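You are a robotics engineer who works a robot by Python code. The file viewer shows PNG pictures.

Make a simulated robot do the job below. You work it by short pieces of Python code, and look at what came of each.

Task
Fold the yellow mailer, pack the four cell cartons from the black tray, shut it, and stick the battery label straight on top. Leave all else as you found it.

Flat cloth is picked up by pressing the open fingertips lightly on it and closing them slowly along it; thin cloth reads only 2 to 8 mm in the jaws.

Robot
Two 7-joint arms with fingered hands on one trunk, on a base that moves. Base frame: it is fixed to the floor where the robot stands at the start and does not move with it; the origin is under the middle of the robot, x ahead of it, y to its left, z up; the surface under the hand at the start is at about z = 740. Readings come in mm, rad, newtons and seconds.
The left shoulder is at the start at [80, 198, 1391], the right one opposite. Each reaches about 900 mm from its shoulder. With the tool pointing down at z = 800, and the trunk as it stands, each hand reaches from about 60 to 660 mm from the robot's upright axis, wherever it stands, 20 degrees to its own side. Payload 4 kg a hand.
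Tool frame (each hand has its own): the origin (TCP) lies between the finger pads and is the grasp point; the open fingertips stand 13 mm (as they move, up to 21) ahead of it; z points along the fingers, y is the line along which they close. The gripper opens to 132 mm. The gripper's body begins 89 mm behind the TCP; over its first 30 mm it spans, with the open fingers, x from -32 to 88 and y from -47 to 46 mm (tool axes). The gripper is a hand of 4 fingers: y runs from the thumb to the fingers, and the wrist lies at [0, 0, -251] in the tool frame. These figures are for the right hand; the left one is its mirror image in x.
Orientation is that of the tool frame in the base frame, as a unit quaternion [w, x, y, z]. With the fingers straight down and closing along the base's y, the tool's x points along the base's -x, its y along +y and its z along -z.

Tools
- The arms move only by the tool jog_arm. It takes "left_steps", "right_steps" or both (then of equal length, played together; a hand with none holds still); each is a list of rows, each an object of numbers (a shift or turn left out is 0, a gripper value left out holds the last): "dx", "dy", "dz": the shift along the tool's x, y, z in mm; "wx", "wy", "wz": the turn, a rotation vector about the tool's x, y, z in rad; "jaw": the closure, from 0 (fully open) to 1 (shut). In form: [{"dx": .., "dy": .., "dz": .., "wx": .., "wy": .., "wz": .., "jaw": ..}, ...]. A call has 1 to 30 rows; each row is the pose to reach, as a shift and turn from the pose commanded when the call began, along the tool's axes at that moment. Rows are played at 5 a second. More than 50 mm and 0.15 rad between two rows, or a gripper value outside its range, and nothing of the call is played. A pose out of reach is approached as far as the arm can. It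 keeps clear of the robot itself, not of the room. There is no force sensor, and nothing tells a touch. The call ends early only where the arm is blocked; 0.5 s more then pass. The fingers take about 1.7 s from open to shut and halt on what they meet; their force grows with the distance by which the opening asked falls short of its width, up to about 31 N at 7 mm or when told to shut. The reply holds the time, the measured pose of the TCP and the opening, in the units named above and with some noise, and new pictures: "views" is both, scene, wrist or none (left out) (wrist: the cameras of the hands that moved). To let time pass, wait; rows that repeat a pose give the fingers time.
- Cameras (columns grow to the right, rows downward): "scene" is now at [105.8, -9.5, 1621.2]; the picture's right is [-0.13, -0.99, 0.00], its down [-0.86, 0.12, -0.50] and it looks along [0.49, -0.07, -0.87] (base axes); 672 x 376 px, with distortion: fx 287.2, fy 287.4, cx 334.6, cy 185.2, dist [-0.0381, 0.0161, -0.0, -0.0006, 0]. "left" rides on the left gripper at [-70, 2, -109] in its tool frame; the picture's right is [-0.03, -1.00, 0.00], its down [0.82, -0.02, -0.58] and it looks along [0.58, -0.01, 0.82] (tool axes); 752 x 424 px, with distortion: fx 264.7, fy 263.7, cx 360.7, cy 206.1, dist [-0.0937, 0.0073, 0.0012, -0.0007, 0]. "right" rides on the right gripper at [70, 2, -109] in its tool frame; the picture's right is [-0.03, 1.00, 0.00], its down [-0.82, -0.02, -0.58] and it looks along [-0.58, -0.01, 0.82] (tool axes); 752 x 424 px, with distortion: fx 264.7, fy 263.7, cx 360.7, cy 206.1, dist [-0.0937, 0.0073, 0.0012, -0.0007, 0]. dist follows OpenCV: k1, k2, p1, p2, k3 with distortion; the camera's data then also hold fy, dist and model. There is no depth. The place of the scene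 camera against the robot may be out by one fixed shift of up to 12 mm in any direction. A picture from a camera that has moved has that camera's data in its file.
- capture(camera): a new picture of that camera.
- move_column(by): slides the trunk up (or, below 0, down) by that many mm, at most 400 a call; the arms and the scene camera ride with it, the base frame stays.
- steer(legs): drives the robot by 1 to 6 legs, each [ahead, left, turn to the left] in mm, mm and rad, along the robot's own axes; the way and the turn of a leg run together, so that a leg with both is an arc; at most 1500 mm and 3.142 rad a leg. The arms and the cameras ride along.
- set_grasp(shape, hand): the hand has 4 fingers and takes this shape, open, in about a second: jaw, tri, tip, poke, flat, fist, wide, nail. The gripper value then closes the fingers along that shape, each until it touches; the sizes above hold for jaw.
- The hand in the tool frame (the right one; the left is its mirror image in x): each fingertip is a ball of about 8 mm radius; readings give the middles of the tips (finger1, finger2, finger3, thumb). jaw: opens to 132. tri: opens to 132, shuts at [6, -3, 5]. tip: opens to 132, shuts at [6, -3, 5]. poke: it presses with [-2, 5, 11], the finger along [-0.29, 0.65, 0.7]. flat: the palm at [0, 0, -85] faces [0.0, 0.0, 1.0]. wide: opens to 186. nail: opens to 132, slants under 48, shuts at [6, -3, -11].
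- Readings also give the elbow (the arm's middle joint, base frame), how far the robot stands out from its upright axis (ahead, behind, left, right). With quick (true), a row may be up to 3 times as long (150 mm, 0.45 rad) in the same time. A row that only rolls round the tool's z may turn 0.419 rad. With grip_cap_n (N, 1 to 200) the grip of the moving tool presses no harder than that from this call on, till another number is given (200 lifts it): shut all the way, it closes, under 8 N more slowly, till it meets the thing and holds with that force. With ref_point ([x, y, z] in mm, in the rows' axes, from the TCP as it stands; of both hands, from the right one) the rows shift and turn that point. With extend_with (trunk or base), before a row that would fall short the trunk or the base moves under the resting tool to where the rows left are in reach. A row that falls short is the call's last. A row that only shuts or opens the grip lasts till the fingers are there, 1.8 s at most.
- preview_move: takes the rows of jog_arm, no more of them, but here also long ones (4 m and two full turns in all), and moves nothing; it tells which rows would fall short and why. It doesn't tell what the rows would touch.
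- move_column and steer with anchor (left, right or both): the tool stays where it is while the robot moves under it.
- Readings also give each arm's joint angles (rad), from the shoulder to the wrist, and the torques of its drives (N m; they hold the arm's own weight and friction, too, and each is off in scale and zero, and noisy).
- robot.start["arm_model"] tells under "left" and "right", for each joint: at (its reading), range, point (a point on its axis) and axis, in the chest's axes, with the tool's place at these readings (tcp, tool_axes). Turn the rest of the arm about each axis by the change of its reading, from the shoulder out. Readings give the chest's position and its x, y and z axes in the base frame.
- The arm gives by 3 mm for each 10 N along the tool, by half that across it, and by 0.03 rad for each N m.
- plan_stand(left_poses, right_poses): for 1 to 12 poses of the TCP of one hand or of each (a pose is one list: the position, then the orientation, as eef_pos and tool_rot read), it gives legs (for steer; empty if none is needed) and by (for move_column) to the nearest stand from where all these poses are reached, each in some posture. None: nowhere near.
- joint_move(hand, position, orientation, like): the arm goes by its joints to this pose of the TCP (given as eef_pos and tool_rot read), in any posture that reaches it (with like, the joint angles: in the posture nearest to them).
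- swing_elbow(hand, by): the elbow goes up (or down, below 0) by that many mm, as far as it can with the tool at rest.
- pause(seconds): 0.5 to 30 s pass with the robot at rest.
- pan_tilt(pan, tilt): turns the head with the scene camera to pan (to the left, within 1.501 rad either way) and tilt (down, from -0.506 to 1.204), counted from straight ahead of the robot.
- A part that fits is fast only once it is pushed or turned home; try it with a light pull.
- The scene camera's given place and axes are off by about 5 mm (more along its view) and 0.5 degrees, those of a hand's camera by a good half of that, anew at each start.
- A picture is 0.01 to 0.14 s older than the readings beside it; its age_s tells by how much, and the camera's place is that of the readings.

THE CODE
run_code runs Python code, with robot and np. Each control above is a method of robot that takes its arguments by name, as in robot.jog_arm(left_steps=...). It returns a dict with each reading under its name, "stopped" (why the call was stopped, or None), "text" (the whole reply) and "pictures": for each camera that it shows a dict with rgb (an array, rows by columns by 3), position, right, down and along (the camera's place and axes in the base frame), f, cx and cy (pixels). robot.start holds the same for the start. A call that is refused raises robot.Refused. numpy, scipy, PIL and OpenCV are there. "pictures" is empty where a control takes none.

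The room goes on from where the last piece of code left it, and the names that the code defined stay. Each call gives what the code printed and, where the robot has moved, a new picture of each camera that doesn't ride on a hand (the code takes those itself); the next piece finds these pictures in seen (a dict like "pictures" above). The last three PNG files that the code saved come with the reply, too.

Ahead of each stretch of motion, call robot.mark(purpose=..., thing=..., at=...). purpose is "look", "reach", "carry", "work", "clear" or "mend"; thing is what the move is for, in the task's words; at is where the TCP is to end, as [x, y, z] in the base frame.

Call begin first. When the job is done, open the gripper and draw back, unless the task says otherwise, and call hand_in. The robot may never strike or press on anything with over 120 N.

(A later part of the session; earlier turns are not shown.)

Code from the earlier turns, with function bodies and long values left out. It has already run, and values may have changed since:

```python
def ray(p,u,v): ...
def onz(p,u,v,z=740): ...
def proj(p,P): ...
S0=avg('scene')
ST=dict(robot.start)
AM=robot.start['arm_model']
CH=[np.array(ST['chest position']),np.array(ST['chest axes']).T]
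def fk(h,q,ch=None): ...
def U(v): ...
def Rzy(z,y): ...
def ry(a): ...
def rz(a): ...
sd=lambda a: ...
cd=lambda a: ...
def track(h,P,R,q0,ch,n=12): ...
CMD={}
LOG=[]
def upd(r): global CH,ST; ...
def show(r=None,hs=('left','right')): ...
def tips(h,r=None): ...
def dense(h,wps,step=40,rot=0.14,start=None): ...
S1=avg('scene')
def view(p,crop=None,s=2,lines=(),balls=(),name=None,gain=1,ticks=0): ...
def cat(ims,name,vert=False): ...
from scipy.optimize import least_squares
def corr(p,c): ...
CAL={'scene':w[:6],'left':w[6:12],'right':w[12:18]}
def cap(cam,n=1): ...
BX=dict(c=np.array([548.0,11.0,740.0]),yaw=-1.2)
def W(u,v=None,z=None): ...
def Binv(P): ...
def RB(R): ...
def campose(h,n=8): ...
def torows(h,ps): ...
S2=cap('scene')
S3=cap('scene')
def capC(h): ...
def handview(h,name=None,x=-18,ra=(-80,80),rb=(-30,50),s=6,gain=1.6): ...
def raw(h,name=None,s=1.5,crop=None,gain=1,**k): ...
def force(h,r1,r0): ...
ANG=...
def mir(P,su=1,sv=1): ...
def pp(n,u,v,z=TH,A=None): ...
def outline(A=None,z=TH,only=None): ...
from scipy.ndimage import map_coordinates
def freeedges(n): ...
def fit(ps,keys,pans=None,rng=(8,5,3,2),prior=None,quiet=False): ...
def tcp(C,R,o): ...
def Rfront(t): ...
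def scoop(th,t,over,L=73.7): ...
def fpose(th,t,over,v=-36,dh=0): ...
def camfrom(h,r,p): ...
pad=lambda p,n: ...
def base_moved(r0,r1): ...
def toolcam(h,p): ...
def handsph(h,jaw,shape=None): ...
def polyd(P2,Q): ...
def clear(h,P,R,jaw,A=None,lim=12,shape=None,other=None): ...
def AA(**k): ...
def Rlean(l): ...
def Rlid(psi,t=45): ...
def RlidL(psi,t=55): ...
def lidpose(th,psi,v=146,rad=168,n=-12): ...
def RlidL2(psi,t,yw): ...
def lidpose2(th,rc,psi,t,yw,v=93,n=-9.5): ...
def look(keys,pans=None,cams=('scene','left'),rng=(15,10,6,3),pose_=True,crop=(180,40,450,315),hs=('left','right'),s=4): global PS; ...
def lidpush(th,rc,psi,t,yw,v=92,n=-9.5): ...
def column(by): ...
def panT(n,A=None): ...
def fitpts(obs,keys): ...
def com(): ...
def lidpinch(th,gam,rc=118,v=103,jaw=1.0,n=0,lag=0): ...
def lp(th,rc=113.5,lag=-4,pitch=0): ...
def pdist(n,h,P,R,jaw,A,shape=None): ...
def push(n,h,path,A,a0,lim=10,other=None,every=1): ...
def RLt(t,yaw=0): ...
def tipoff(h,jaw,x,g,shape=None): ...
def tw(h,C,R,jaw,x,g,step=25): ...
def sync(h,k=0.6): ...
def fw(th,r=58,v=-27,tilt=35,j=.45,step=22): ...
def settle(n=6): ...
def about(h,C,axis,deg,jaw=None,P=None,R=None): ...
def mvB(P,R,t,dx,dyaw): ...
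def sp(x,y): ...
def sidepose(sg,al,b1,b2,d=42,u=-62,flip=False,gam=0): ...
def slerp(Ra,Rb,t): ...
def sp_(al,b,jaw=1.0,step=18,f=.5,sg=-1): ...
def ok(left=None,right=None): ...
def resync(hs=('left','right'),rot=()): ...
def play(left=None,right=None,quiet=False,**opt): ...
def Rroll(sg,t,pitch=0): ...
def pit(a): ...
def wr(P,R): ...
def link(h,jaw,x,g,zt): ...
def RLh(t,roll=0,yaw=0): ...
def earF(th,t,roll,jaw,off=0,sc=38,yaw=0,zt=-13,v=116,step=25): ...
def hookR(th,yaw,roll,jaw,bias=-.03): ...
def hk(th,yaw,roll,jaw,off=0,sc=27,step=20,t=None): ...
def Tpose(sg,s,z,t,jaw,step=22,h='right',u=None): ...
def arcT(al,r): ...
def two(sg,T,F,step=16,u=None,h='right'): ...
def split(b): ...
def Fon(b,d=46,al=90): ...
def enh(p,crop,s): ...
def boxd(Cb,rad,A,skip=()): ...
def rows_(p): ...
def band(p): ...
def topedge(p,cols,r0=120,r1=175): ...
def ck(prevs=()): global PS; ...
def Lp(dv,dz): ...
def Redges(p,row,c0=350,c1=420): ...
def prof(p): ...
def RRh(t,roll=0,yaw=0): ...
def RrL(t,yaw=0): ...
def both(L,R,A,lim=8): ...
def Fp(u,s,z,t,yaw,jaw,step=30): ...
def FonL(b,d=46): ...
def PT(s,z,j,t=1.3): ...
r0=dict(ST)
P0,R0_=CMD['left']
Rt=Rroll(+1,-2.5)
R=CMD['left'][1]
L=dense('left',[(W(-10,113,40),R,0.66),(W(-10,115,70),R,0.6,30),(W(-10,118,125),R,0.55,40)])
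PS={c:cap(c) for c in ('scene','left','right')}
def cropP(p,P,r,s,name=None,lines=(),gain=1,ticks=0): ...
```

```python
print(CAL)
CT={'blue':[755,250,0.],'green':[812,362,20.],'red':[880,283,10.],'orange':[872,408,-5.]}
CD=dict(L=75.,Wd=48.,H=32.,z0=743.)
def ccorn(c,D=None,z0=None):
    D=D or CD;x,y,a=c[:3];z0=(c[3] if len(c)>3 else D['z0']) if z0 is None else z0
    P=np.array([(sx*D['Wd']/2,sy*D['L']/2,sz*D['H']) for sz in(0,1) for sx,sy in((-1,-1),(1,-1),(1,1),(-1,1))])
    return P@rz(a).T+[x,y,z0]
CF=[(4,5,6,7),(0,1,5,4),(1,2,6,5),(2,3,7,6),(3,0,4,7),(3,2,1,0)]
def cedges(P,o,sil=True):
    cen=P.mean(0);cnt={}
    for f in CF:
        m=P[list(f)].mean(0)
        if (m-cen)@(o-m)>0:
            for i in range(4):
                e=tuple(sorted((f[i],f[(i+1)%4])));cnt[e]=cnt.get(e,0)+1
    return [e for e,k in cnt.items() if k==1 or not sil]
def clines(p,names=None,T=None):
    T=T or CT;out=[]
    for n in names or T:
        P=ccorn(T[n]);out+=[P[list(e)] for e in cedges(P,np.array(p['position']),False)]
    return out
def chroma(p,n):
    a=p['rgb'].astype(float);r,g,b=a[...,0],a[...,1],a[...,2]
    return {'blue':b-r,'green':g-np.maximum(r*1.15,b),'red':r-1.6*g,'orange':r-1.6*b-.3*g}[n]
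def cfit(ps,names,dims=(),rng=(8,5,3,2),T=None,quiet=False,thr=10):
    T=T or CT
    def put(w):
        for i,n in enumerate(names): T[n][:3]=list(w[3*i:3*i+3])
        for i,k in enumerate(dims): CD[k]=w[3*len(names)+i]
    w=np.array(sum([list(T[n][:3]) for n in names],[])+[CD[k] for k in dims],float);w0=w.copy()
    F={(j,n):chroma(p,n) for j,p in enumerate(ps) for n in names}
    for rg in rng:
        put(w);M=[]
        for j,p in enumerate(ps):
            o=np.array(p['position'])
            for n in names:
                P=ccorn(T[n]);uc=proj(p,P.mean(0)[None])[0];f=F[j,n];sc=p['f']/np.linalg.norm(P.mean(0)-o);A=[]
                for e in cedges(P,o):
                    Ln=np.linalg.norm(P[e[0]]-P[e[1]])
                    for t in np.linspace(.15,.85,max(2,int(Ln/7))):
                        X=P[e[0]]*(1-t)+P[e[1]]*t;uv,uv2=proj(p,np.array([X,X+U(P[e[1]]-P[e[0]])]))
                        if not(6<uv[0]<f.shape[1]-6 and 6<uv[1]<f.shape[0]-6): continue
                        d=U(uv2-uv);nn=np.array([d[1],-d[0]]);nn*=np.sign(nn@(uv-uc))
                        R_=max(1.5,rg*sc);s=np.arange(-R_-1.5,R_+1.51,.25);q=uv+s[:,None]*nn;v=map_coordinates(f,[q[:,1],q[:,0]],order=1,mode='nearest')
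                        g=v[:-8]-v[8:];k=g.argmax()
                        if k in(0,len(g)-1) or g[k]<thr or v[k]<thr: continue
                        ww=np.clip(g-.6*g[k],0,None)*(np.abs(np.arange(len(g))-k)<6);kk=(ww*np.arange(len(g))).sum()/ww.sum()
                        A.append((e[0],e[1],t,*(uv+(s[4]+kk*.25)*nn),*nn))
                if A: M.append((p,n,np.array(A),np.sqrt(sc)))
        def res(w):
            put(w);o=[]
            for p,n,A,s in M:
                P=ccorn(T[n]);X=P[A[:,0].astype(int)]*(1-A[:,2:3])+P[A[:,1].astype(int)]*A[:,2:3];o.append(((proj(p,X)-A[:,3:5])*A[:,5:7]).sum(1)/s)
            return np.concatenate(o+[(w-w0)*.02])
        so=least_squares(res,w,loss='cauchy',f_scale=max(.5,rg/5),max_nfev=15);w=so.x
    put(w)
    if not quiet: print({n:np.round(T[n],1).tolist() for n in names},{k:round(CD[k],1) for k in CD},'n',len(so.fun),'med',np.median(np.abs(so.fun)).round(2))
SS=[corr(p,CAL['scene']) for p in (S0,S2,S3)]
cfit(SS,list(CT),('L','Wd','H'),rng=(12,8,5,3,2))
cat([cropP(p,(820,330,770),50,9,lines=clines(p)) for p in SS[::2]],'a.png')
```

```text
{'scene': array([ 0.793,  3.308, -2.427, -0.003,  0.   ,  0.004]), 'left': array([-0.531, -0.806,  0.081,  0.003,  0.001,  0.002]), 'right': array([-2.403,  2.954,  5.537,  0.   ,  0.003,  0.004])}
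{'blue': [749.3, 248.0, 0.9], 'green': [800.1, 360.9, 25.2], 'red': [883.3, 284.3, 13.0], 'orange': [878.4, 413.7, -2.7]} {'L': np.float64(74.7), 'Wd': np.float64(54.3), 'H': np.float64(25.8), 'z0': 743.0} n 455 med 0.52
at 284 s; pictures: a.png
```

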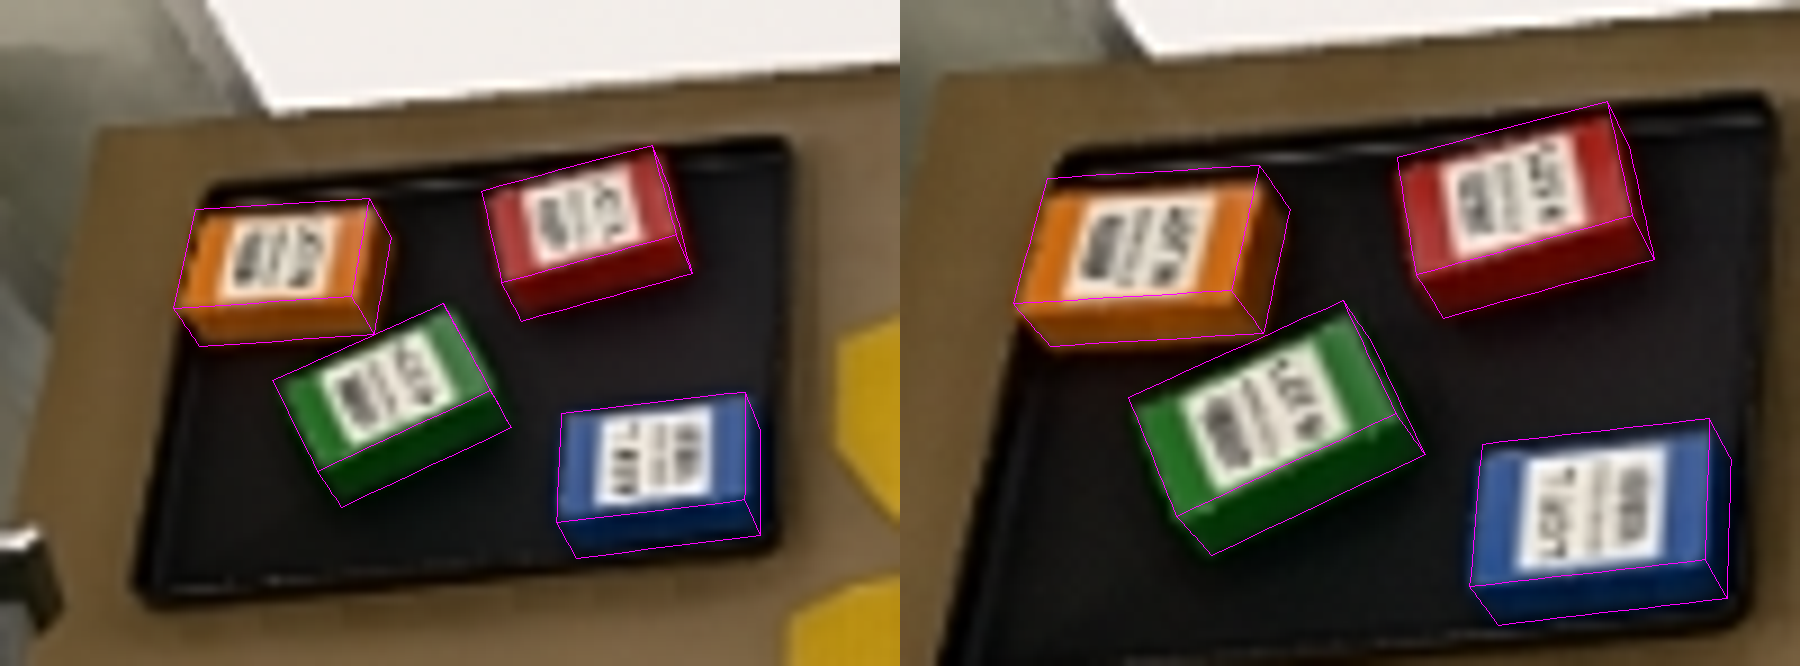

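```python
CD.update(L=72.,Wd=49.,H=27.)
p=PS['right']
for uv in [(0,100),(0,150),(0,200)]:
    r=ray(p,*uv);o=np.array(p['position']);print(uv,[(o+r*(x-o[0])/r[0]).round() for x in (-50,-150,-250)])
print(ST['robot x, y, heading'])
P0,R0_=CMD['right']
for dx in (85,100,115):
    Rn=rz(-7)@R0_
    Rr=[(P0+[0,0,6],R0_,.47),(P0+[dx,25,6],Rn,.47)]
    t=robot.preview_move(right_steps=torows('right',Rr))['text'];print(dx,t[:200])
def Rpk(yaw,tilt):
    """left hand, camera toward the robot, closing along yaw-turned y, wrist leaning back by tilt"""
    return rz(yaw)@Rzy((sd(tilt),0,-cd(tilt)),(0,-1,0))
for cz in (1180,1260):
  for bx,by in ((190,60),):
    ch=[np.array([bx-2,by,cz]),np.eye(3)];q=np.array(ST['left_joint angles'])
    for n,t,v in (('blue',0,73),('green',5,24),('red',14,-24),('orange',15,-73)):
        c=CT[n];R=Rpk(c[2],t)
        q1,e,ea=track('left',[c[0],c[1],765],R,q,ch);q2,e2,ea2=track('left',[c[0],c[1],850],R,q1,ch)
        q3,e3,ea3=track('left',[470,300,880],Rpk(-60,t),q2,ch);q4,e4,ea4=track('left',[460,15+v,765],Rpk(-90,t),q3,ch)
        print(cz,n,q1.round(2),round(e),round(e2),'|',q4.round(2),round(e3),round(e4),fk('left',q4,ch)[2][3].round())
```

```text
(0, 100) [array([-50.,  52., 658.]), array([-150.,   66.,  602.]), array([-250.,   80.,  546.])]
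(0, 150) [array([-50.,  -5., 656.]), array([-150.,   -4.,  600.]), array([-250.,   -4.,  543.])]
(0, 200) [array([-50., -63., 657.]), array([-150.,  -76.,  600.]), array([-250.,  -89.,  544.])]
[-181.8, -2.7, 0.01]
85 every row is in reach
right fingertips at the last pose, as now bent (base frame): [[497.0, 35.0, 762.0], [496.0, 4.0, 744.0], [410.0, 4.0, 744.0], [411.0, 36.0, 762.0]]
100 every row is in reach
right fingertips at the last pose, as now bent (base frame): [[512.0, 35.0, 762.0], [511.0, 4.0, 744.0], [425.0, 4.0, 744.0], [426.0, 36.0, 762.0]]
115 every row is in reach
right fingertips at the last pose, as now bent (base frame): [[526.0, 35.0, 762.0], [526.0, 4.0, 744.0], [440.0, 5.0, 744.0], [440.0, 36.0, 762.0]]
1180 blue [-0.02  0.15  0.82  0.94  0.96 -2.46 -0.58] 0 0 | [-0.72 -0.9   1.26  1.6   1.05 -2.59 -1.37] 57 0 [238. 283. 931.]
1180 green [ 0.18  0.36  0.65  0.85  0.76 -2.22 -0.53] 0 0 | [-0.79 -0.79  1.21  1.57  1.05 -2.5  -1.34] 57 0 [254. 270. 924.]
1180 red [ 0.02  0.58  0.41  0.8   0.55 -1.88 -0.77] 0 0 | [-0.82 -0.66  1.04  1.65  1.05 -2.35 -1.39] 55 0 [262. 262. 905.]
1180 orange [ 0.28  0.68  0.29  0.8   0.67 -1.84 -1.31] 0 0 | [-0.91 -0.52  1.01  1.54  1.01 -2.3  -1.33] 55 0 [283. 236. 904.]
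1260 blue [-0.02  0.2   0.58  0.96  0.75 -2.16 -0.78] 0 0 | [-0.72 -0.64  0.75  1.75  0.89 -2.37 -1.53] 0 0 [232. 287. 963.]
1260 green [ 0.18  0.4   0.45  0.82  0.6  -1.93 -0.69] 0 0 | [-0.79 -0.54  0.68  1.74  0.91 -2.3  -1.49] 0 0 [249. 276. 955.]
1260 red [ 0.02  0.65  0.22  0.7   0.42 -1.59 -0.89] 0 0 | [-0.82 -0.43  0.52  1.81  0.91 -2.13 -1.55] 0 0 [254. 270. 943.]
1260 orange [ 0.28  0.76  0.11  0.66  0.53 -1.52 -1.47] 0 0 | [-0.91 -0.32  0.51  1.7   0.87 -2.09 -1.48] 0 0 [276. 245. 943.]
at 284 s; pictures: scene
```

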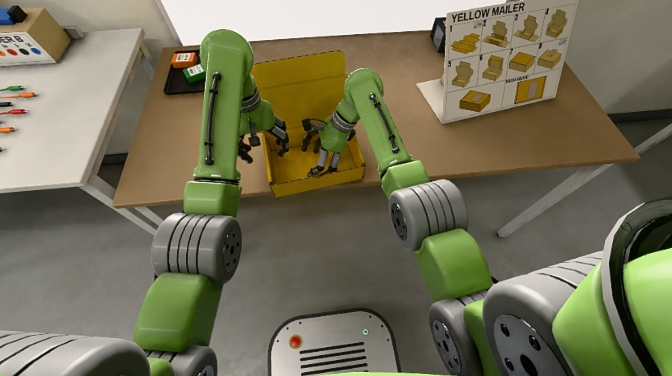

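```python
for dx in (130,150,170):
    Rn=rz(-7)@R0_
    Rr=[(P0+[0,0,6],R0_,.47),(P0+[dx,25,6],Rn,.47)]
    t=robot.preview_move(right_steps=torows('right',Rr))['text'];print(dx,t[:100].replace('\n',' '))
    print(track('right',Rr[1][0],Rn,ST['right_joint angles'],CH))
for cz in (1230,1280):
  for bx,by in ((130,70),(160,70),(190,70)):
    ch=[np.array([bx-2,by,cz]),np.eye(3)];q=np.array(ST['left_joint angles'])
    for n,t,v in (('red',10,-24),('orange',10,-73)):
        c=CT[n];R=Rpk(c[2],t)
        q1,e,ea=track('left',[c[0],c[1],765],R,q,ch);q2,e2,ea2=track('left',[c[0],c[1],850],R,q1,ch)
        q3,e3,ea3=track('left',[530,290,860],Rpk(-60,t),q2,ch);q35,e35,_=track('left',[500,170,860],Rpk(-90,t),q3,ch);q4,e4,ea4=track('left',[500,15+v,765],Rpk(-90,t),q35,ch)
        print(cz,bx,n,q1.round(2),round(e),round(e2),'|',q3.round(2),round(e3),q35[:4].round(2),round(e35),q4[:4].round(2),round(e4))
```

```text
130 every row is in reach right fingertips at the last pose, as now bent (base frame): [[541.0, 35.0, 76
(array([-0.147,  1.086,  0.087,  0.198,  1.   , -1.574,  0.503]), np.float64(0.019458882234478447), np.float64(4.8777730637129503e-05))
150 right hand would fall short: row 2 (row 2: the arm is stretched; short by 14.0 mm and 0.017 rad; the
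(array([-0.142,  1.291, -0.234,  0.287,  0.974, -1.535,  0.469]), np.float64(19.186255101690506), np.float64(0.02777619050995447))
170 right hand would fall short: row 2 (row 2: the arm is stretched; short by 34.0 mm and 0.017 rad; the
(array([-0.138,  1.195, -0.17 ,  0.405,  0.975, -1.619,  0.539]), np.float64(35.13558627254567), np.float64(0.05032371591296518))
1230 130 red [ 0.01  1.31 -0.25  0.24  0.32 -1.32 -0.98] 26 1 | [ 0.19  1.57 -0.42  0.09  0.86 -2.07 -2.17] 186 [-0.17  1.5  -0.42  0.09] 187 [-0.66  1.39 -0.42  0.09] 125
1230 130 orange [ 0.23  1.02 -0.08  0.58  0.5  -1.58 -1.4 ] 30 16 | [ 0.2  -0.63  1.26  1.49  1.45 -2.83 -1.46] 0 [-0.18 -0.71  1.33  1.48] 0 [-0.76 -0.11  0.72  1.29] 0
1230 160 red [ 0.01  1.04 -0.02  0.42  0.4  -1.51 -0.91] 0 0 | [ 0.22 -0.76  1.28  1.59  1.46 -2.83 -1.48] 0 [-0.2  -0.83  1.32  1.61] 0 [-0.72 -0.31  0.77  1.49] 0
1230 160 orange [ 0.24  1.33 -0.27  0.21  0.41 -1.29 -1.52] 7 2 | [ 0.21  1.56 -0.42  0.06  0.87 -2.09 -2.19] 202 [-0.19  1.49 -0.42  0.06] 202 [-0.81  1.41 -0.42  0.06] 118
1230 190 red [ 0.01  0.72  0.24  0.65  0.49 -1.73 -0.82] 0 0 | [ 0.24 -0.88  1.27  1.71  1.46 -2.83 -1.5 ] 0 [-0.23 -0.93  1.28  1.74] 0 [-0.78 -0.38  0.76  1.57] 0
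1230 190 orange [ 0.26  0.84  0.11  0.62  0.56 -1.68 -1.37] 0 0 | [ 0.24 -0.88  1.28  1.71  1.45 -2.82 -1.51] 0 [-0.23 -0.93  1.28  1.74] 0 [-0.88 -0.26  0.75  1.45] 0
1280 130 red [ 0.01  1.36 -0.33  0.1   0.24 -1.1  -1.06] 38 17 | [ 0.2  -0.39  0.75  1.76  1.45 -2.83 -1.46] 0 [-0.18 -0.48  0.84  1.73] 0 [-0.67 -0.05  0.32  1.58] 0
1280 130 orange [ 0.23  1.25 -0.26  0.24  0.37 -1.22 -1.55] 52 28 | [ 0.2  -0.39  0.75  1.76  1.45 -2.83 -1.46] 0 [-0.18 -0.48  0.84  1.73] 0 [-0.77  0.06  0.3   1.47] 0
1280 160 red [ 0.01  1.01 -0.13  0.49  0.36 -1.42 -0.95] 15 0 | [ 0.22 -0.5   0.77  1.84  1.46 -2.83 -1.48] 0 [-0.2  -0.57  0.83  1.84] 0 [-0.72 -0.12  0.33  1.66] 0
1280 160 orange [ 0.24  1.12 -0.19  0.38  0.42 -1.33 -1.51] 29 0 | [ 0.22 -0.55  0.84  1.8   1.39 -2.76 -1.54] 0 [-0.2  -0.59  0.85  1.82] 0 [-0.82 -0.03  0.36  1.52] 0
1280 190 red [ 0.01  0.82  0.08  0.53  0.4  -1.5  -0.91] 0 0 | [ 0.24 -0.7   0.92  1.84  1.32 -2.68 -1.65] 0 [-0.23 -0.73  0.91  1.88] 0 [-0.78 -0.29  0.52  1.61] 0
1280 190 orange [ 0.26  1.05 -0.12  0.38  0.44 -1.35 -1.51] 0 0 | [ 0.24 -0.71  0.93  1.84  1.31 -2.67 -1.66] 0 [-0.23 -0.74  0.92  1.87] 0 [-0.88 -0.18  0.53  1.48] 0
at 284 s; pictures: scene
```

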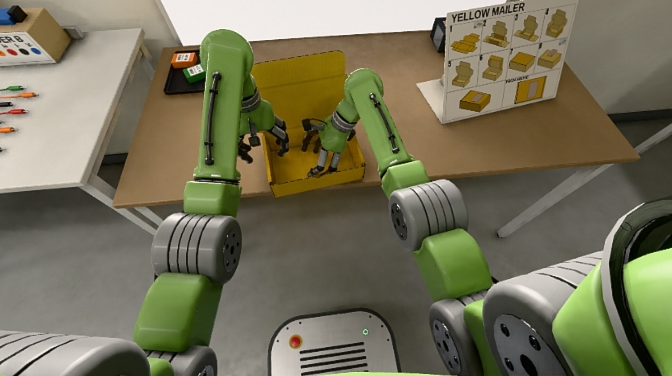

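```python
P0,R0_=CMD['right']
Rn=rz(-7)@R0_
Rr=dense('right',[(P0+[0,0,5],R0_,.47),(P0+[15,3,5],rz(-1)@R0_,.47),(P0+[105,19,5],rz(-6)@R0_,.47,23),(P0+[120,22,5],Rn,.47)])
L=dense('left',[([330,190,865],Rpk(4,0),.45,30),([273,247,825],Rpk(1,0),.33,30)])
print(len(L),len(Rr))
ok(L,Rr)
robot.mark(purpose='carry',thing='yellow mailer',at=Rr[-1][0].round().tolist())
r=play(L,Rr);settle()
BX['c']=BX['c']+[120,22,0];BX['yaw']=0.
PS={c:cap(c) for c in ('scene','left','right')}
fit([PS['scene']],['x','y','yaw','lid','front'],['front','lid','tuck','dustL','dustR'],rng=(12,8,5,3))
cat([view(PS[h],None,1.3,outline(),gain=1.2) for h in ('left','right')],'l.png')
view(PS['scene'],(180,20,450,250),4,outline(),name='s.png')
```

```text
6 7
every row is in reach
left fingertips at the last pose, as now bent (base frame): [[255.0, 210.0, 820.0], [291.0, 211.0, 820.0], [290.0, 286.0, 819.0], [254.0, 284.0, 820.0]]
right fingertips at the last pose, as now bent (base frame): [[531.0, 32.0, 761.0], [531.0, 1.0, 743.0], [445.0, 2.0, 743.0], [445.0, 33.0, 761.0]]
t 287.4 stopped: None chest [-181.7, -1.0, 1180.1]
left [273.3 248.2 822.1]  err [ 0.3  1.2 -2.9] [-0.2  0.6  0. ] w 84.2 jaw 
   tips [[-17.6, 52.6, 5.6], [17.9, 51.9, 5.7], [18.1, -51.9, 5.1], [-17.7, -52.0, 5.7]] 
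   q [0.134, -0.456, 1.517, 0.949, 1.168, -2.719, -0.524] tq [-1.11, 7.73, 13.39, 6.81, 0.18, 0.01, -0.02] elb [-13.2, 211.1, 977.0]
right [493.   15.1 765.4]  err [4.4 0.8 8.1] [-0.2 -0.4  0.2] w 70.0 jaw 
   tips [[17.8, 42.8, 5.2], [-18.0, 47.8, 5.0], [-18.4, -39.1, 5.5], [17.9, -43.2, 4.0]] 
   q [-0.143, 0.86, 0.387, 0.223, 1.031, -1.681, 0.588] tq [0.84, 6.12, 3.11, 0.65, -0.66, -0.73, 0.0] elb [191.1, -152.9, 1052.0]
{'x': np.float64(496.7), 'y': np.float64(14.1), 'yaw': np.float64(0.6), 'lid': np.float64(3.3), 'front': np.float64(81.0)} n 143 med 0.38
at 287 s; pictures: scene, l.png, s.png
```

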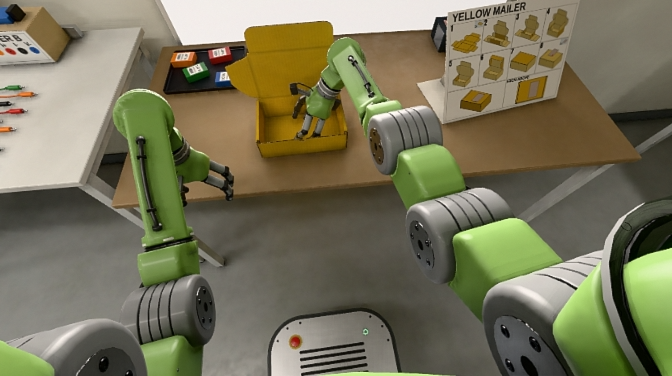

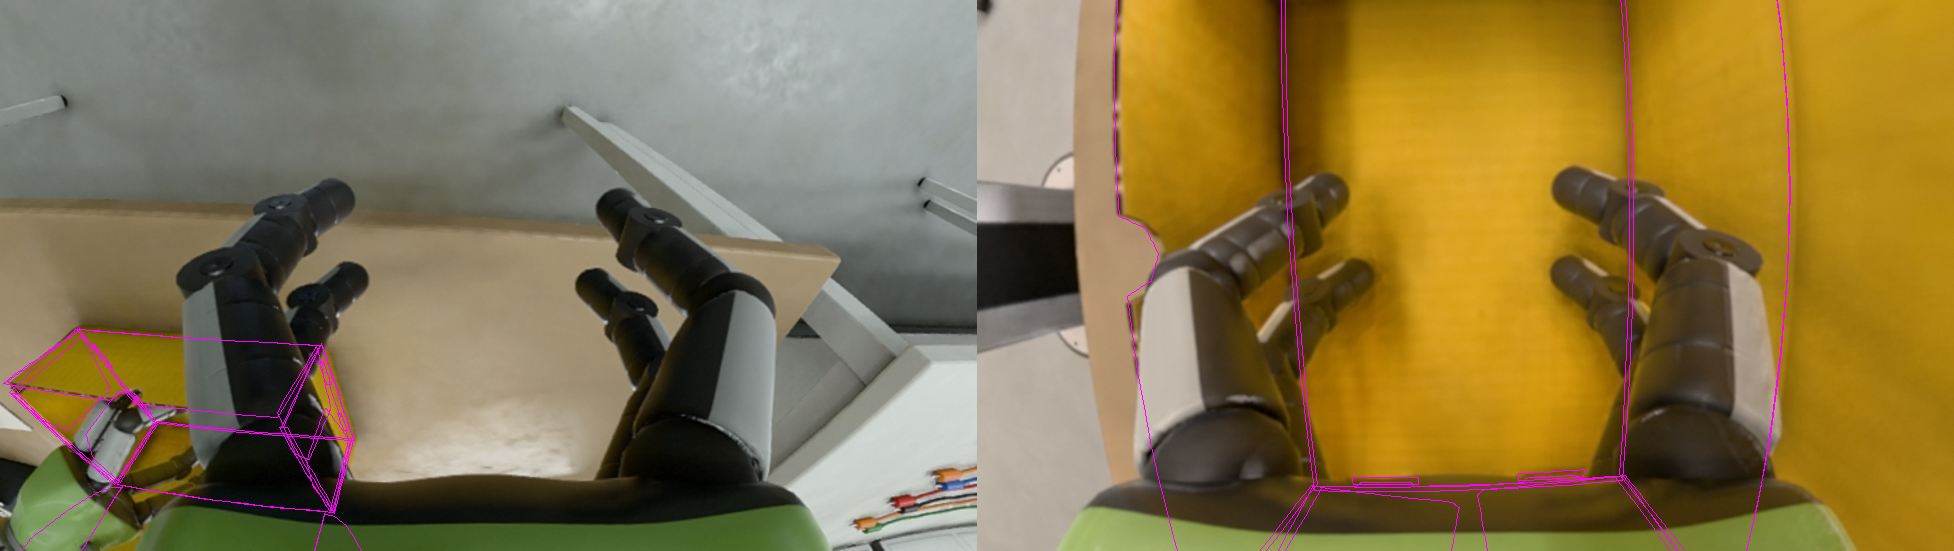

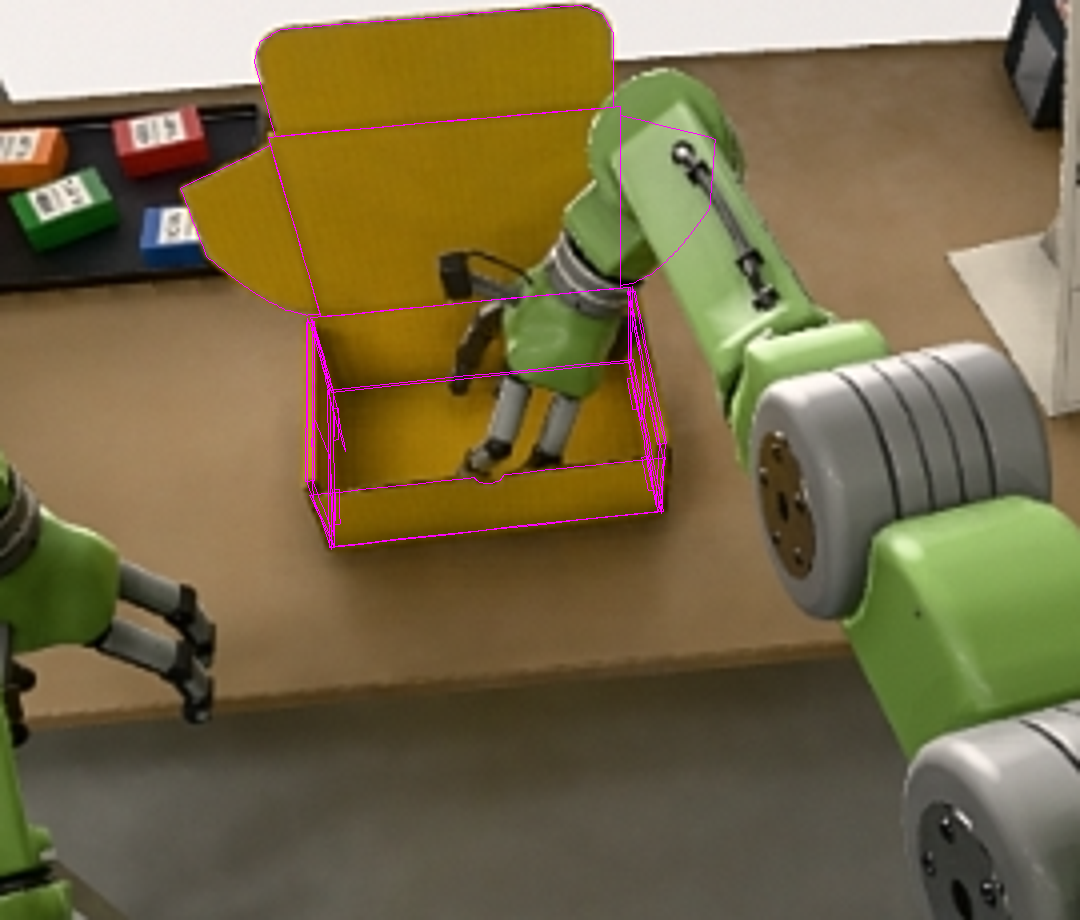

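```python
robot.mark(purpose='clear',thing='yellow mailer',at=[490,15,855])
r=column(92);show(r);resync()
Rr=dense('right',[([440,-30,885],RRh(28),.5,45),([270,-190,900],RRh(20),.55,45),([125,-300,900],RRh(17),.6,45)])
for l in Rr[:5]: print(l[0].round(0),clear('right',*l,ANG,15))
ok(None,Rr)
robot.mark(purpose='clear',thing='yellow mailer',at=Rr[-1][0].round().tolist())
r=play(None,Rr)
print(ST['robot x, y, heading'],ST['stands out'])
```

```text
t 289.1 stopped: None chest [-180.1, -1.5, 1272.0]
left [273.9 250.  913.6]  err [ 0.9  3.  -3.4] [-0.2  0.6  0. ] w 84.2 jaw 
   tips [[-17.6, 52.6, 5.6], [17.9, 51.9, 5.7], [18.1, -51.9, 5.1], [-17.7, -52.0, 5.7]] 
   q [0.136, -0.463, 1.529, 0.942, 1.159, -2.709, -0.534] tq [-0.8, 7.92, 13.28, 6.59, 0.25, -0.02, 0.01] elb [-16.8, 213.6, 1070.9]
right [488.8  12.7 848.3]  err [ 0.2 -1.6 -1. ] [-0.1  0.   0.2] w 70.0 jaw 
   tips [[17.8, 42.8, 5.2], [-18.0, 43.3, 4.8], [-18.7, -42.6, 5.1], [17.9, -43.2, 4.0]] 
   q [-0.141, 0.834, 0.391, 0.243, 1.035, -1.686, 0.592] tq [1.21, 12.81, 9.87, 7.57, 0.62, 0.14, 0.09] elb [191.1, -156.1, 1138.3]
left resync [-0.7  2.1 -1. ]
right resync [-0.7 -0.  -1.1]
[464.  -8. 867.] []
[440. -30. 885.] []
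[412. -57. 888.] []
[383. -83. 890.] []
[ 355. -110.  892.] []
right hand would fall short: row 11, 12, 13 (row 11: the arm would meet the robot's body; short by 33.0 mm and 0.017 rad; the last pose is in reach with the trunk moved by 100.0 mm; with extend_with the robot looks for a place from which the rows are in reach)
right fingertips at the last pose, as now bent (base frame): [[169.0, -282.0, 901.0], [169.0, -317.0, 890.0], [83.0, -318.0, 890.0], [83.0, -283.0, 901.0]]
Traceback (most recent call last):
  File "code227", line 5, in <module>
    ok(None,Rr)
    ~~^^^^^^^^^
  File "code127", line 2, in ok
    r=prev(left,right);assert r['text'].startswith('every row'),'preview'
                              ~~~~~~~~~~~~~~~~~~~~^^^^^^^^^^^^^
AssertionError: preview
at 289 s; pictures: scene
```

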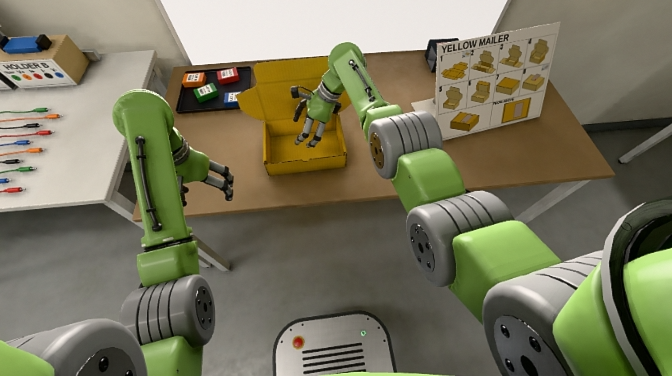

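```python
for P,t in (([140,-320,840],15),([160,-320,850],17),([150,-335,850],10)):
    Rr=dense('right',[([440,-30,885],RRh(28),.5,45),([290,-190,880],RRh(20),.55,45),(P,RRh(t),.6,45)])
    print(P,t,robot.preview_move(right_steps=torows('right',Rr))['text'][:110].replace('\n',' '),wr(np.array(P,float),RRh(t))+[367,73,0])
```

```text
[140, -320, 840] 15 right hand would fall short: row 12 (row 12: the arm would meet the robot's body; short by 19.0 mm and 0.0 rad [ 507.66  -311.96  1082.447]
[160, -320, 850] 17 every row is in reach right fingertips at the last pose, as now bent (base frame): [[204.0, -302.0, 851.0], [2 [ 527.745 -320.382 1090.032]
[150, -335, 850] 10 every row is in reach right fingertips at the last pose, as now bent (base frame): [[194.0, -317.0, 849.0], [1 [ 517.442 -305.583 1097.187]
at 289 s; pictures: scene
```

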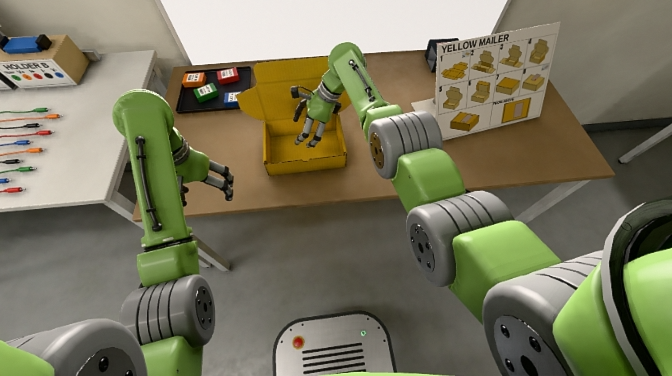

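```python
Rr=dense('right',[([440,-30,885],RRh(28),.5,45),([290,-190,880],RRh(20),.55,45),([160,-320,850],RRh(17),.6,45)])
robot.mark(purpose='clear',thing='yellow mailer',at=Rr[-1][0].round().tolist())
r=play(None,Rr,quiet=True)
r0=dict(ST)
robot.mark(purpose='reach',thing='cell cartons in the black tray',at=[640,322,915])
r=robot.steer(legs=[[366,70,-0.01]]);upd(r);base_moved(r0,r);print(r['stopped'],r['robot x, y, heading']);settle();resync();show()
PS={c:cap(c) for c in ('scene','left','right')}
view(PS['left'],None,2.4,clines(PS['left']),gain=1.3,name='l.png')
view(PS['scene'],None,2.6,outline()+clines(PS['scene']),name='s.png')
```

```text
STOPPED stopped in row 12 (right hand): the arm was blocked; the commanded pose is now the measured one : [-68.4, -217.3, 1075.4]
right joints allow a turn about the tool's z of: [2.443, -3.84]
trunk travel left (down, up): [-681.0, 159.0]
robot x, y, heading: [-181.8, -2.8, 0.01]
stands out: [522.0, 275.0, 324.0, 421.0]
chest position: [-181.6, -0.8, 1271.2]
chest axes: [[1.0, 0.0035, -0.0017], [-0.0035, 1.0, 0.0001], [0.0017, 0.0, 1.0]]
head pan, tilt: [-0.133, 1.049]
stopped in row 12 (right hand): the arm was blocked; the commanded pose is now the measured one
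t 292.0 stopped: stopped in row 12 (right hand): the arm was blocked; the commanded pose is now the measured one chest [-181.6, -0.8, 1271.2]
right [ 203.7 -278.3  862.2]  err [43.7 41.7 12.2] [ 1.3 -0.3  0. ] w 54.3 jaw 
   tips [[18.5, 35.3, 5.5], [-17.8, 34.9, 5.7], [-17.8, -34.9, 6.1], [17.4, -35.2, 5.5]] 
   q [0.487, -0.773, 1.677, 0.867, 1.248, -2.45, 0.534] tq [-2.25, 1.69, 9.55, 7.84, 0.4, 0.06, 0.05] elb [-68.4, -217.3, 1075.4]
left resync [ 0.5  0.  -0.2]
right resync [43.5 41.6 12.9]
Traceback (most recent call last):
  File "code229", line 3, in <module>
    r=play(None,Rr,quiet=True)
  File "code130", line 13, in play
    raise RuntimeError('stopped')
RuntimeError: stopped
at 292 s; pictures: scene
```

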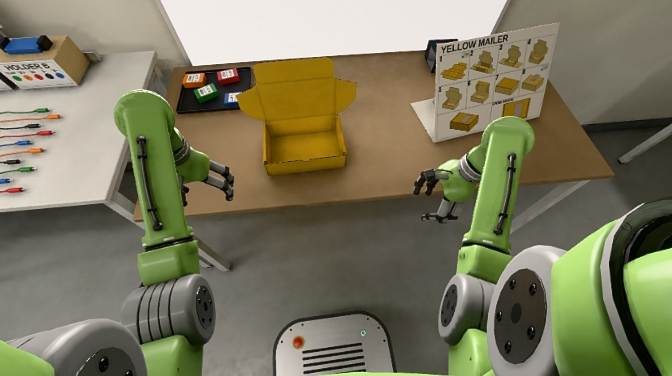

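```python
for l in LOG:
    if l.get('stopped'): print(l['time_s'],l['stopped'][:70],l['left_joint angles'],l['right_joint angles'])
print(AM['right']['range'])
import itertools
Q=np.array([l[h+'_joint angles'] for l in LOG for h in ('left','right')])
i=np.argsort(Q[:,1])[:25];print(Q[i].round(2))
```

```text
78.7 stopped in row 9 (right hand): the arm was blocked (arm near the robot [0.529, 0.459, 0.403, 0.492, 2.183, -2.426, -0.302] [0.192, -0.719, 1.103, 1.632, 2.053, 2.716, -1.278]
118.3 stopped in row 9 (left hand): the arm was blocked; the commanded pose  [0.456, -0.728, 1.41, 0.984, 1.834, -2.634, 0.791] [-0.543, -0.475, 1.115, 1.321, 2.121, 2.56, -0.435]
174.9 stopped in row 9 (right hand): the arm was blocked (arm near the robot [-0.051, -0.26, 1.115, 0.951, 1.21, -1.822, 1.023] [0.115, -0.852, 0.916, 1.918, 0.735, -1.037, 0.922]
292.0 stopped in row 12 (right hand): the arm was blocked; the commanded pos [0.136, -0.452, 1.517, 0.941, 1.154, -2.704, -0.538] [0.487, -0.773, 1.677, 0.867, 1.248, -2.45, 0.534]
[[-1.8675, 1.8675], [-1.15192, 2.16421], [-0.45379, 1.65806], [0.03491, 2.56563], [-2.86234, 2.86234], [-2.86234, 2.86234], [-3.00197, 3.00197]]
[[ 0.12 -0.85  0.92  1.92  0.74 -1.04  0.92]
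 [-0.16 -0.82  1.08  1.74  2.21  2.39 -0.7 ]
 [-1.14 -0.82  0.67  2.02  2.12  2.19  0.3 ]
 [-1.51 -0.8   0.49  2.02  1.75  1.99  0.76]
 [-1.45 -0.79  0.46  2.02  1.8   1.91  0.76]
 [-1.44 -0.79  0.46  2.02  1.8   1.91  0.76]
 [-0.7  -0.78  0.48  1.81  1.23  1.12 -0.46]
 [ 0.49 -0.77  1.68  0.87  1.25 -2.45  0.53]
 [-1.27 -0.77  0.48  2.02  2.04  1.89  0.6 ]
 [-1.1  -0.76  0.56  1.97  2.23  2.03  0.38]
 [-1.1  -0.75  0.52  2.    2.2   1.95  0.42]
 [-1.03 -0.74  0.59  1.96  2.23  2.05  0.29]
 [ 0.08 -0.74  1.35  1.33  1.24 -2.53  1.05]
 [-1.03 -0.74  0.57  1.95  2.25  2.03  0.31]
 [ 0.46 -0.73  1.41  0.98  1.83 -2.63  0.79]
 [ 0.19 -0.72  1.1   1.63  2.05  2.72 -1.28]
 [ 0.19 -0.72  1.1   1.64  2.06  2.71 -1.27]
 [-0.69 -0.71  0.42  1.65  1.13  1.12 -0.72]
 [-0.5  -0.7   0.04  1.8   0.9   0.99  1.9 ]
 [ 0.61 -0.7   1.25  0.8   2.48 -2.8  -0.4 ]
 [ 0.4  -0.7   1.12  1.63  1.9   2.81 -0.08]
 [-0.78 -0.7   0.8   1.81  2.2   2.37 -0.14]
 [ 0.4  -0.7   1.12  1.62  1.89  2.81 -0.08]
 [ 0.18 -0.67  1.    1.64  2.14  2.59 -1.16]
 [ 0.17 -0.66  1.05  1.57  2.09  2.64 -1.21]]
at 292 s; pictures: none, as the robot has not moved
```

```python
def sim(h,ps,q,ch,n=3):
    out=[]
    for P,R,*_ in ps:
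        q,e,ea=track(h,P,R,q,ch,n);out.append(np.r_[q,e])
    return np.array(out)
q0=[-0.141,0.834,0.391,0.243,1.035,-1.686,0.592]
print(sim('right',Rr,q0,CH)[[3,7,10,11]].round(2), [l[0].round() for l in Rr[10:12]])
PS={c:cap(c) for c in ('scene','left','right')}
view(PS['scene'],(100,150,300,300),6,ticks=10,name='s.png')
def packpath(c,t,v,u=-2):
    R=Rpk(c[2],t);Rb=Rpk(BX['yaw']-90,t)
    return [([c[0],c[1],763],R,.4),([c[0]-10,c[1],815],R,.4),([620,300,815],Rpk(-40,t),.4),([530,265,825],Rpk(-70,t),.4),(W(u,185,115),Rb,.4),(W(u,max(v,60),118),Rb,.4),(W(u,v,100),Rb,.4),(W(u,v,22),Rb,.4)]
for cz,bx,by in ((1272,185,70),(1300,185,70),(1272,185,120),(1300,185,120),(1272,160,120),(1300,160,120)):
    ch=[np.array([bx,by,cz]),np.eye(3)];q=np.array(ST['left_joint angles'])
    o=[]
    for n,t,v in (('blue',0,73),('green',6,24),('red',16,-24),('orange',16,-73)):
        w=packpath(CT[n],t,v);ps=dense('left',w[1::-1]+w[1:]+w[-2:1:-1],start=(*fk('left',q,ch)[:2],.4));S=sim('left',ps,q,ch,2);q=S[-1,:7]
        m=S[S[:,0]>-.3];i=m[:,1].argmin();o.append(f"{n} q1 {m[i,0]:.2f} q2 {m[i,1]:.2f} q3 {S[:,2].max():.2f} q6 {S[:,5].min():.2f} e {S[:,7].max():.0f}")
    print(cz,bx,by,' | '.join(o))
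```

```text
[[ 0.01  0.03  1.28  0.43  1.18 -2.15  0.8   0.  ]
 [ 0.27 -0.56  1.63  0.72  1.24 -2.38  0.71  0.  ]
 [ 0.54 -0.78  1.62  0.94  1.27 -2.51  0.52  0.  ]
 [ 0.64 -0.82  1.61  0.99  1.27 -2.54  0.44  0.  ]] [array([ 186., -294.,  856.]), array([ 160., -320.,  850.])]
1272 185 70 blue q1 -0.29 q2 -0.89 q3 1.35 q6 -2.68 e 0 | green q1 -0.18 q2 -0.89 q3 1.18 q6 -2.63 e 0 | red q1 0.00 q2 -0.89 q3 1.07 q6 -2.58 e 0 | orange q1 0.00 q2 -0.89 q3 1.07 q6 -2.58 e 0
1300 185 70 blue q1 -0.29 q2 -0.84 q3 1.35 q6 -2.61 e 0 | green q1 -0.18 q2 -0.85 q3 1.08 q6 -2.48 e 0 | red q1 0.00 q2 -0.86 q3 0.99 q6 -2.44 e 0 | orange q1 0.00 q2 -0.88 q3 1.02 q6 -2.42 e 0
1272 185 120 blue q1 -0.28 q2 -0.78 q3 1.39 q6 -2.65 e 0 | green q1 -0.29 q2 -0.83 q3 1.19 q6 -2.57 e 0 | red q1 -0.21 q2 -0.87 q3 1.08 q6 -2.46 e 0 | orange q1 -0.21 q2 -0.88 q3 1.09 q6 -2.46 e 0
1300 185 120 blue q1 -0.28 q2 -0.75 q3 1.39 q6 -2.62 e 0 | green q1 -0.29 q2 -0.79 q3 1.09 q6 -2.44 e 0 | red q1 -0.21 q2 -0.85 q3 1.02 q6 -2.33 e 0 | orange q1 -0.21 q2 -0.86 q3 1.04 q6 -2.32 e 0
1272 160 120 blue q1 -0.26 q2 -0.69 q3 1.40 q6 -2.67 e 0 | green q1 -0.26 q2 -0.74 q3 1.17 q6 -2.60 e 0 | red q1 -0.19 q2 -0.79 q3 1.10 q6 -2.49 e 0 | orange q1 -0.19 q2 -0.81 q3 1.12 q6 -2.47 e 0
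1300 160 120 blue q1 -0.26 q2 -0.66 q3 1.38 q6 -2.62 e 0 | green q1 -0.26 q2 -0.71 q3 1.07 q6 -2.47 e 0 | red q1 -0.01 q2 -0.24 q3 0.84 q6 -2.13 e 186 | orange q1 -0.19 q2 -0.51 q3 0.60 q6 -2.60 e 12
at 292 s; pictures: s.png
```

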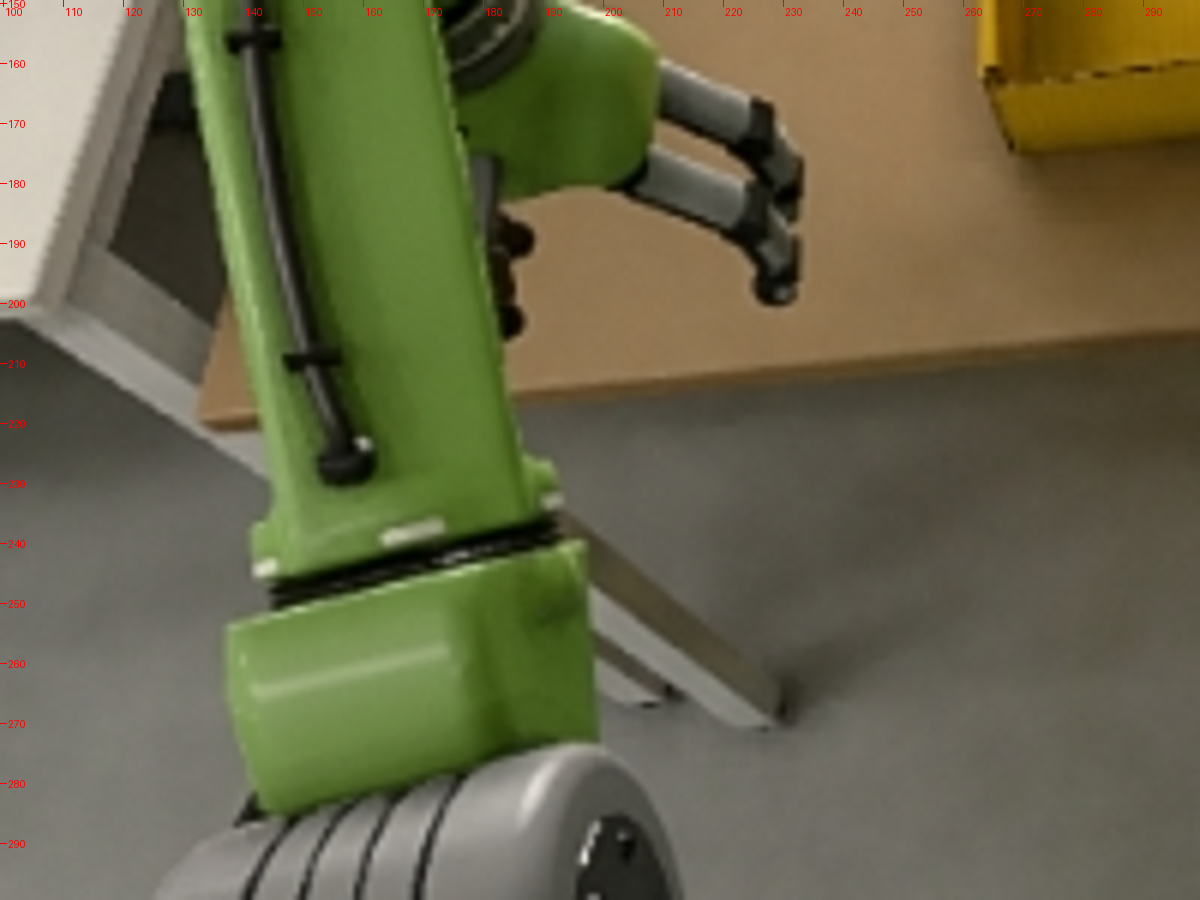

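```python
p=PS['scene']
for uv in [(228,270.5),(221,271),(229,264),(209,267),(205,267)]: print(uv,onz(p,*uv,0).round())
def packpath(c,t,v,u=-2):
    R=Rpk(c[2],t);Rb=Rpk(BX['yaw']-90,t)
    return [([c[0],c[1],763],R,.4),([c[0]-10,c[1],815],R,.4),([630,290,820],Rpk(-70,t),.4),([540,255,830],Rpk(-90,t),.4),(W(u+5,185,115),Rb,.4),(W(u,max(v,60),118),Rb,.4),(W(u,v,100),Rb,.4),(W(u,v,22),Rb,.4)]
for cz,bx,by,yw in ((1272,160,130,0),(1272,160,150,0),(1272,175,150,0),(1272,200,110,12),(1272,190,120,10),(1272,215,90,15)):
    ch=[np.array([bx,by,cz]),rz(yw)];q=np.array(ST['left_joint angles'])
    o=[]
    for n,t,v in (('blue',0,73),('green',4,24),('red',14,-24),('orange',14,-73)):
        w=packpath(CT[n],t,v);ps=dense('left',w[1::-1]+w[1:]+w[-2:1:-1],start=(*fk('left',q,ch)[:2],.4));S=sim('left',ps,q,ch,2);q=S[-1,:7]
        mg=S[:,1]+.72+np.clip(.19-S[:,0],0,9)*.3;i=mg.argmin();o.append(f"{n} q1 {S[i,0]:.2f} q2 {S[i,1]:.2f} mg {mg[i]:.2f} q1min {S[:,0].min():.2f} q2max {S[:,1].max():.2f} e {S[:,7].max():.0f}")
    print(cz,bx,by,yw,'\n  ','\n   '.join(o[1:]))
```

```text
(228, 270.5) [340. 490.   0.]
(221, 271) [341. 526.  -0.]
(229, 264) [373. 486.   0.]
(209, 267) [370. 590.   0.]
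(205, 267) [372. 611.   0.]
1272 160 130 0 
   green q1 -0.40 q2 -0.74 mg 0.16 q1min -0.82 q2max 0.53 e 0
   red q1 -0.25 q2 -0.80 mg 0.05 q1min -0.82 q2max 1.04 e 0
   orange q1 -0.25 q2 -0.84 mg 0.01 q1min -0.90 q2max 0.97 e 0
1272 160 150 0 
   green q1 -0.47 q2 -0.71 mg 0.21 q1min -0.85 q2max 0.52 e 0
   red q1 -0.10 q2 -0.18 mg 0.63 q1min -0.84 q2max 1.51 e 192
   orange q1 0.12 q2 1.34 mg 2.08 q1min -0.92 q2max 1.50 e 192
1272 175 150 0 
   green q1 -0.49 q2 -0.76 mg 0.16 q1min -0.88 q2max 0.42 e 0
   red q1 -0.34 q2 -0.78 mg 0.10 q1min -0.89 q2max 0.81 e 0
   orange q1 -0.34 q2 -0.78 mg 0.10 q1min -0.96 q2max 0.74 e 0
1272 200 110 12 
   green q1 -0.58 q2 -0.74 mg 0.21 q1min -1.01 q2max 0.55 e 0
   red q1 -0.24 q2 -0.17 mg 0.68 q1min -1.00 q2max 1.51 e 193
   orange q1 -0.04 q2 1.15 mg 1.94 q1min -1.08 q2max 1.51 e 193
1272 190 120 10 
   green q1 -0.57 q2 -0.72 mg 0.23 q1min -0.98 q2max 0.57 e 0
   red q1 -0.23 q2 -0.16 mg 0.68 q1min -0.97 q2max 1.51 e 191
   orange q1 -0.02 q2 1.15 mg 1.93 q1min -1.06 q2max 1.51 e 191
1272 215 90 15 
   green q1 -0.58 q2 -0.77 mg 0.18 q1min -1.03 q2max 0.53 e 0
   red q1 -0.42 q2 -0.79 mg 0.11 q1min -1.04 q2max 0.95 e 0
   orange q1 -0.42 q2 -0.91 mg -0.01 q1min -1.13 q2max 1.09 e 0
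at 292 s; pictures: none, as the robot has not moved
```

```python
Rr=dense('right',[([200,-345,856],RRh(14),.6,35),([187,-412,850],RRh(10),.6,35)])
print(sim('right',Rr,ST['right_joint angles'],CH).round(2))
ok(None,Rr)
robot.mark(purpose='clear',thing='yellow mailer',at=Rr[-1][0].round().tolist())
r=play(None,Rr,quiet=True)
r0=dict(ST)
robot.mark(purpose='reach',thing='cell cartons in the black tray',at=[634,420,915])
r=robot.steer(legs=[[362,169,-0.01]]);upd(r);base_moved(r0,r);print(r['stopped'],r['robot x, y, heading']);settle();resync();show()
PS={c:cap(c) for c in ('scene','left','right')}
view(PS['left'],None,2.4,clines(PS['left']),gain=1.3,name='l.png')
view(PS['scene'],None,2.6,outline()+clines(PS['scene']),name='s.png')
```

```text
[[ 0.55 -0.68  1.6   0.87  1.25 -2.51  0.51  0.  ]
 [ 0.6  -0.6   1.55  0.85  1.21 -2.52  0.45  0.  ]
 [ 0.67 -0.54  1.5   0.85  1.18 -2.53  0.38  0.  ]
 [ 0.73 -0.47  1.44  0.85  1.14 -2.52  0.31  0.  ]]
every row is in reach
right fingertips at the last pose, as now bent (base frame): [[222.0, -393.0, 848.0], [222.0, -428.0, 842.0], [152.0, -429.0, 841.0], [152.0, -394.0, 848.0]]
None [175.2, 162.8, -0.013]
left resync [0.3 3.9 0. ]
right resync [ 5.6  2.3 -0.4]
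t 296.7 stopped: None chest [176.8, 162.4, 1268.1]
left [636.1 406.6 915.7]  err [ 0.3 -1.6 -0.1] [-0.1  0.6  0.4] w 84.2 jaw 
   tips [[-17.6, 52.6, 5.6], [17.9, 51.9, 5.7], [18.1, -51.9, 5.1], [-17.7, -52.0, 5.7]] 
   q [0.136, -0.466, 1.553, 0.916, 1.152, -2.7, -0.543] tq [-1.2, 8.43, 12.89, 6.62, 0.08, 0.15, -0.11] elb [345.6, 374.3, 1071.5]
right [ 539.2 -253.3  848.9]  err [-0.9 -0.8 -0.7] [-0.1 -0.1  0.5] w 53.0 jaw 
   tips [[18.5, 35.3, 5.5], [-17.8, 34.9, 5.7], [-17.8, -34.9, 6.1], [18.0, -34.7, 5.6]] 
   q [0.728, -0.492, 1.487, 0.82, 1.117, -2.496, 0.284] tq [0.65, 5.28, 8.83, 8.4, 0.27, 0.12, 0.04] elb [317.0, -89.0, 1059.4]
at 297 s; pictures: scene, l.png, s.png
```

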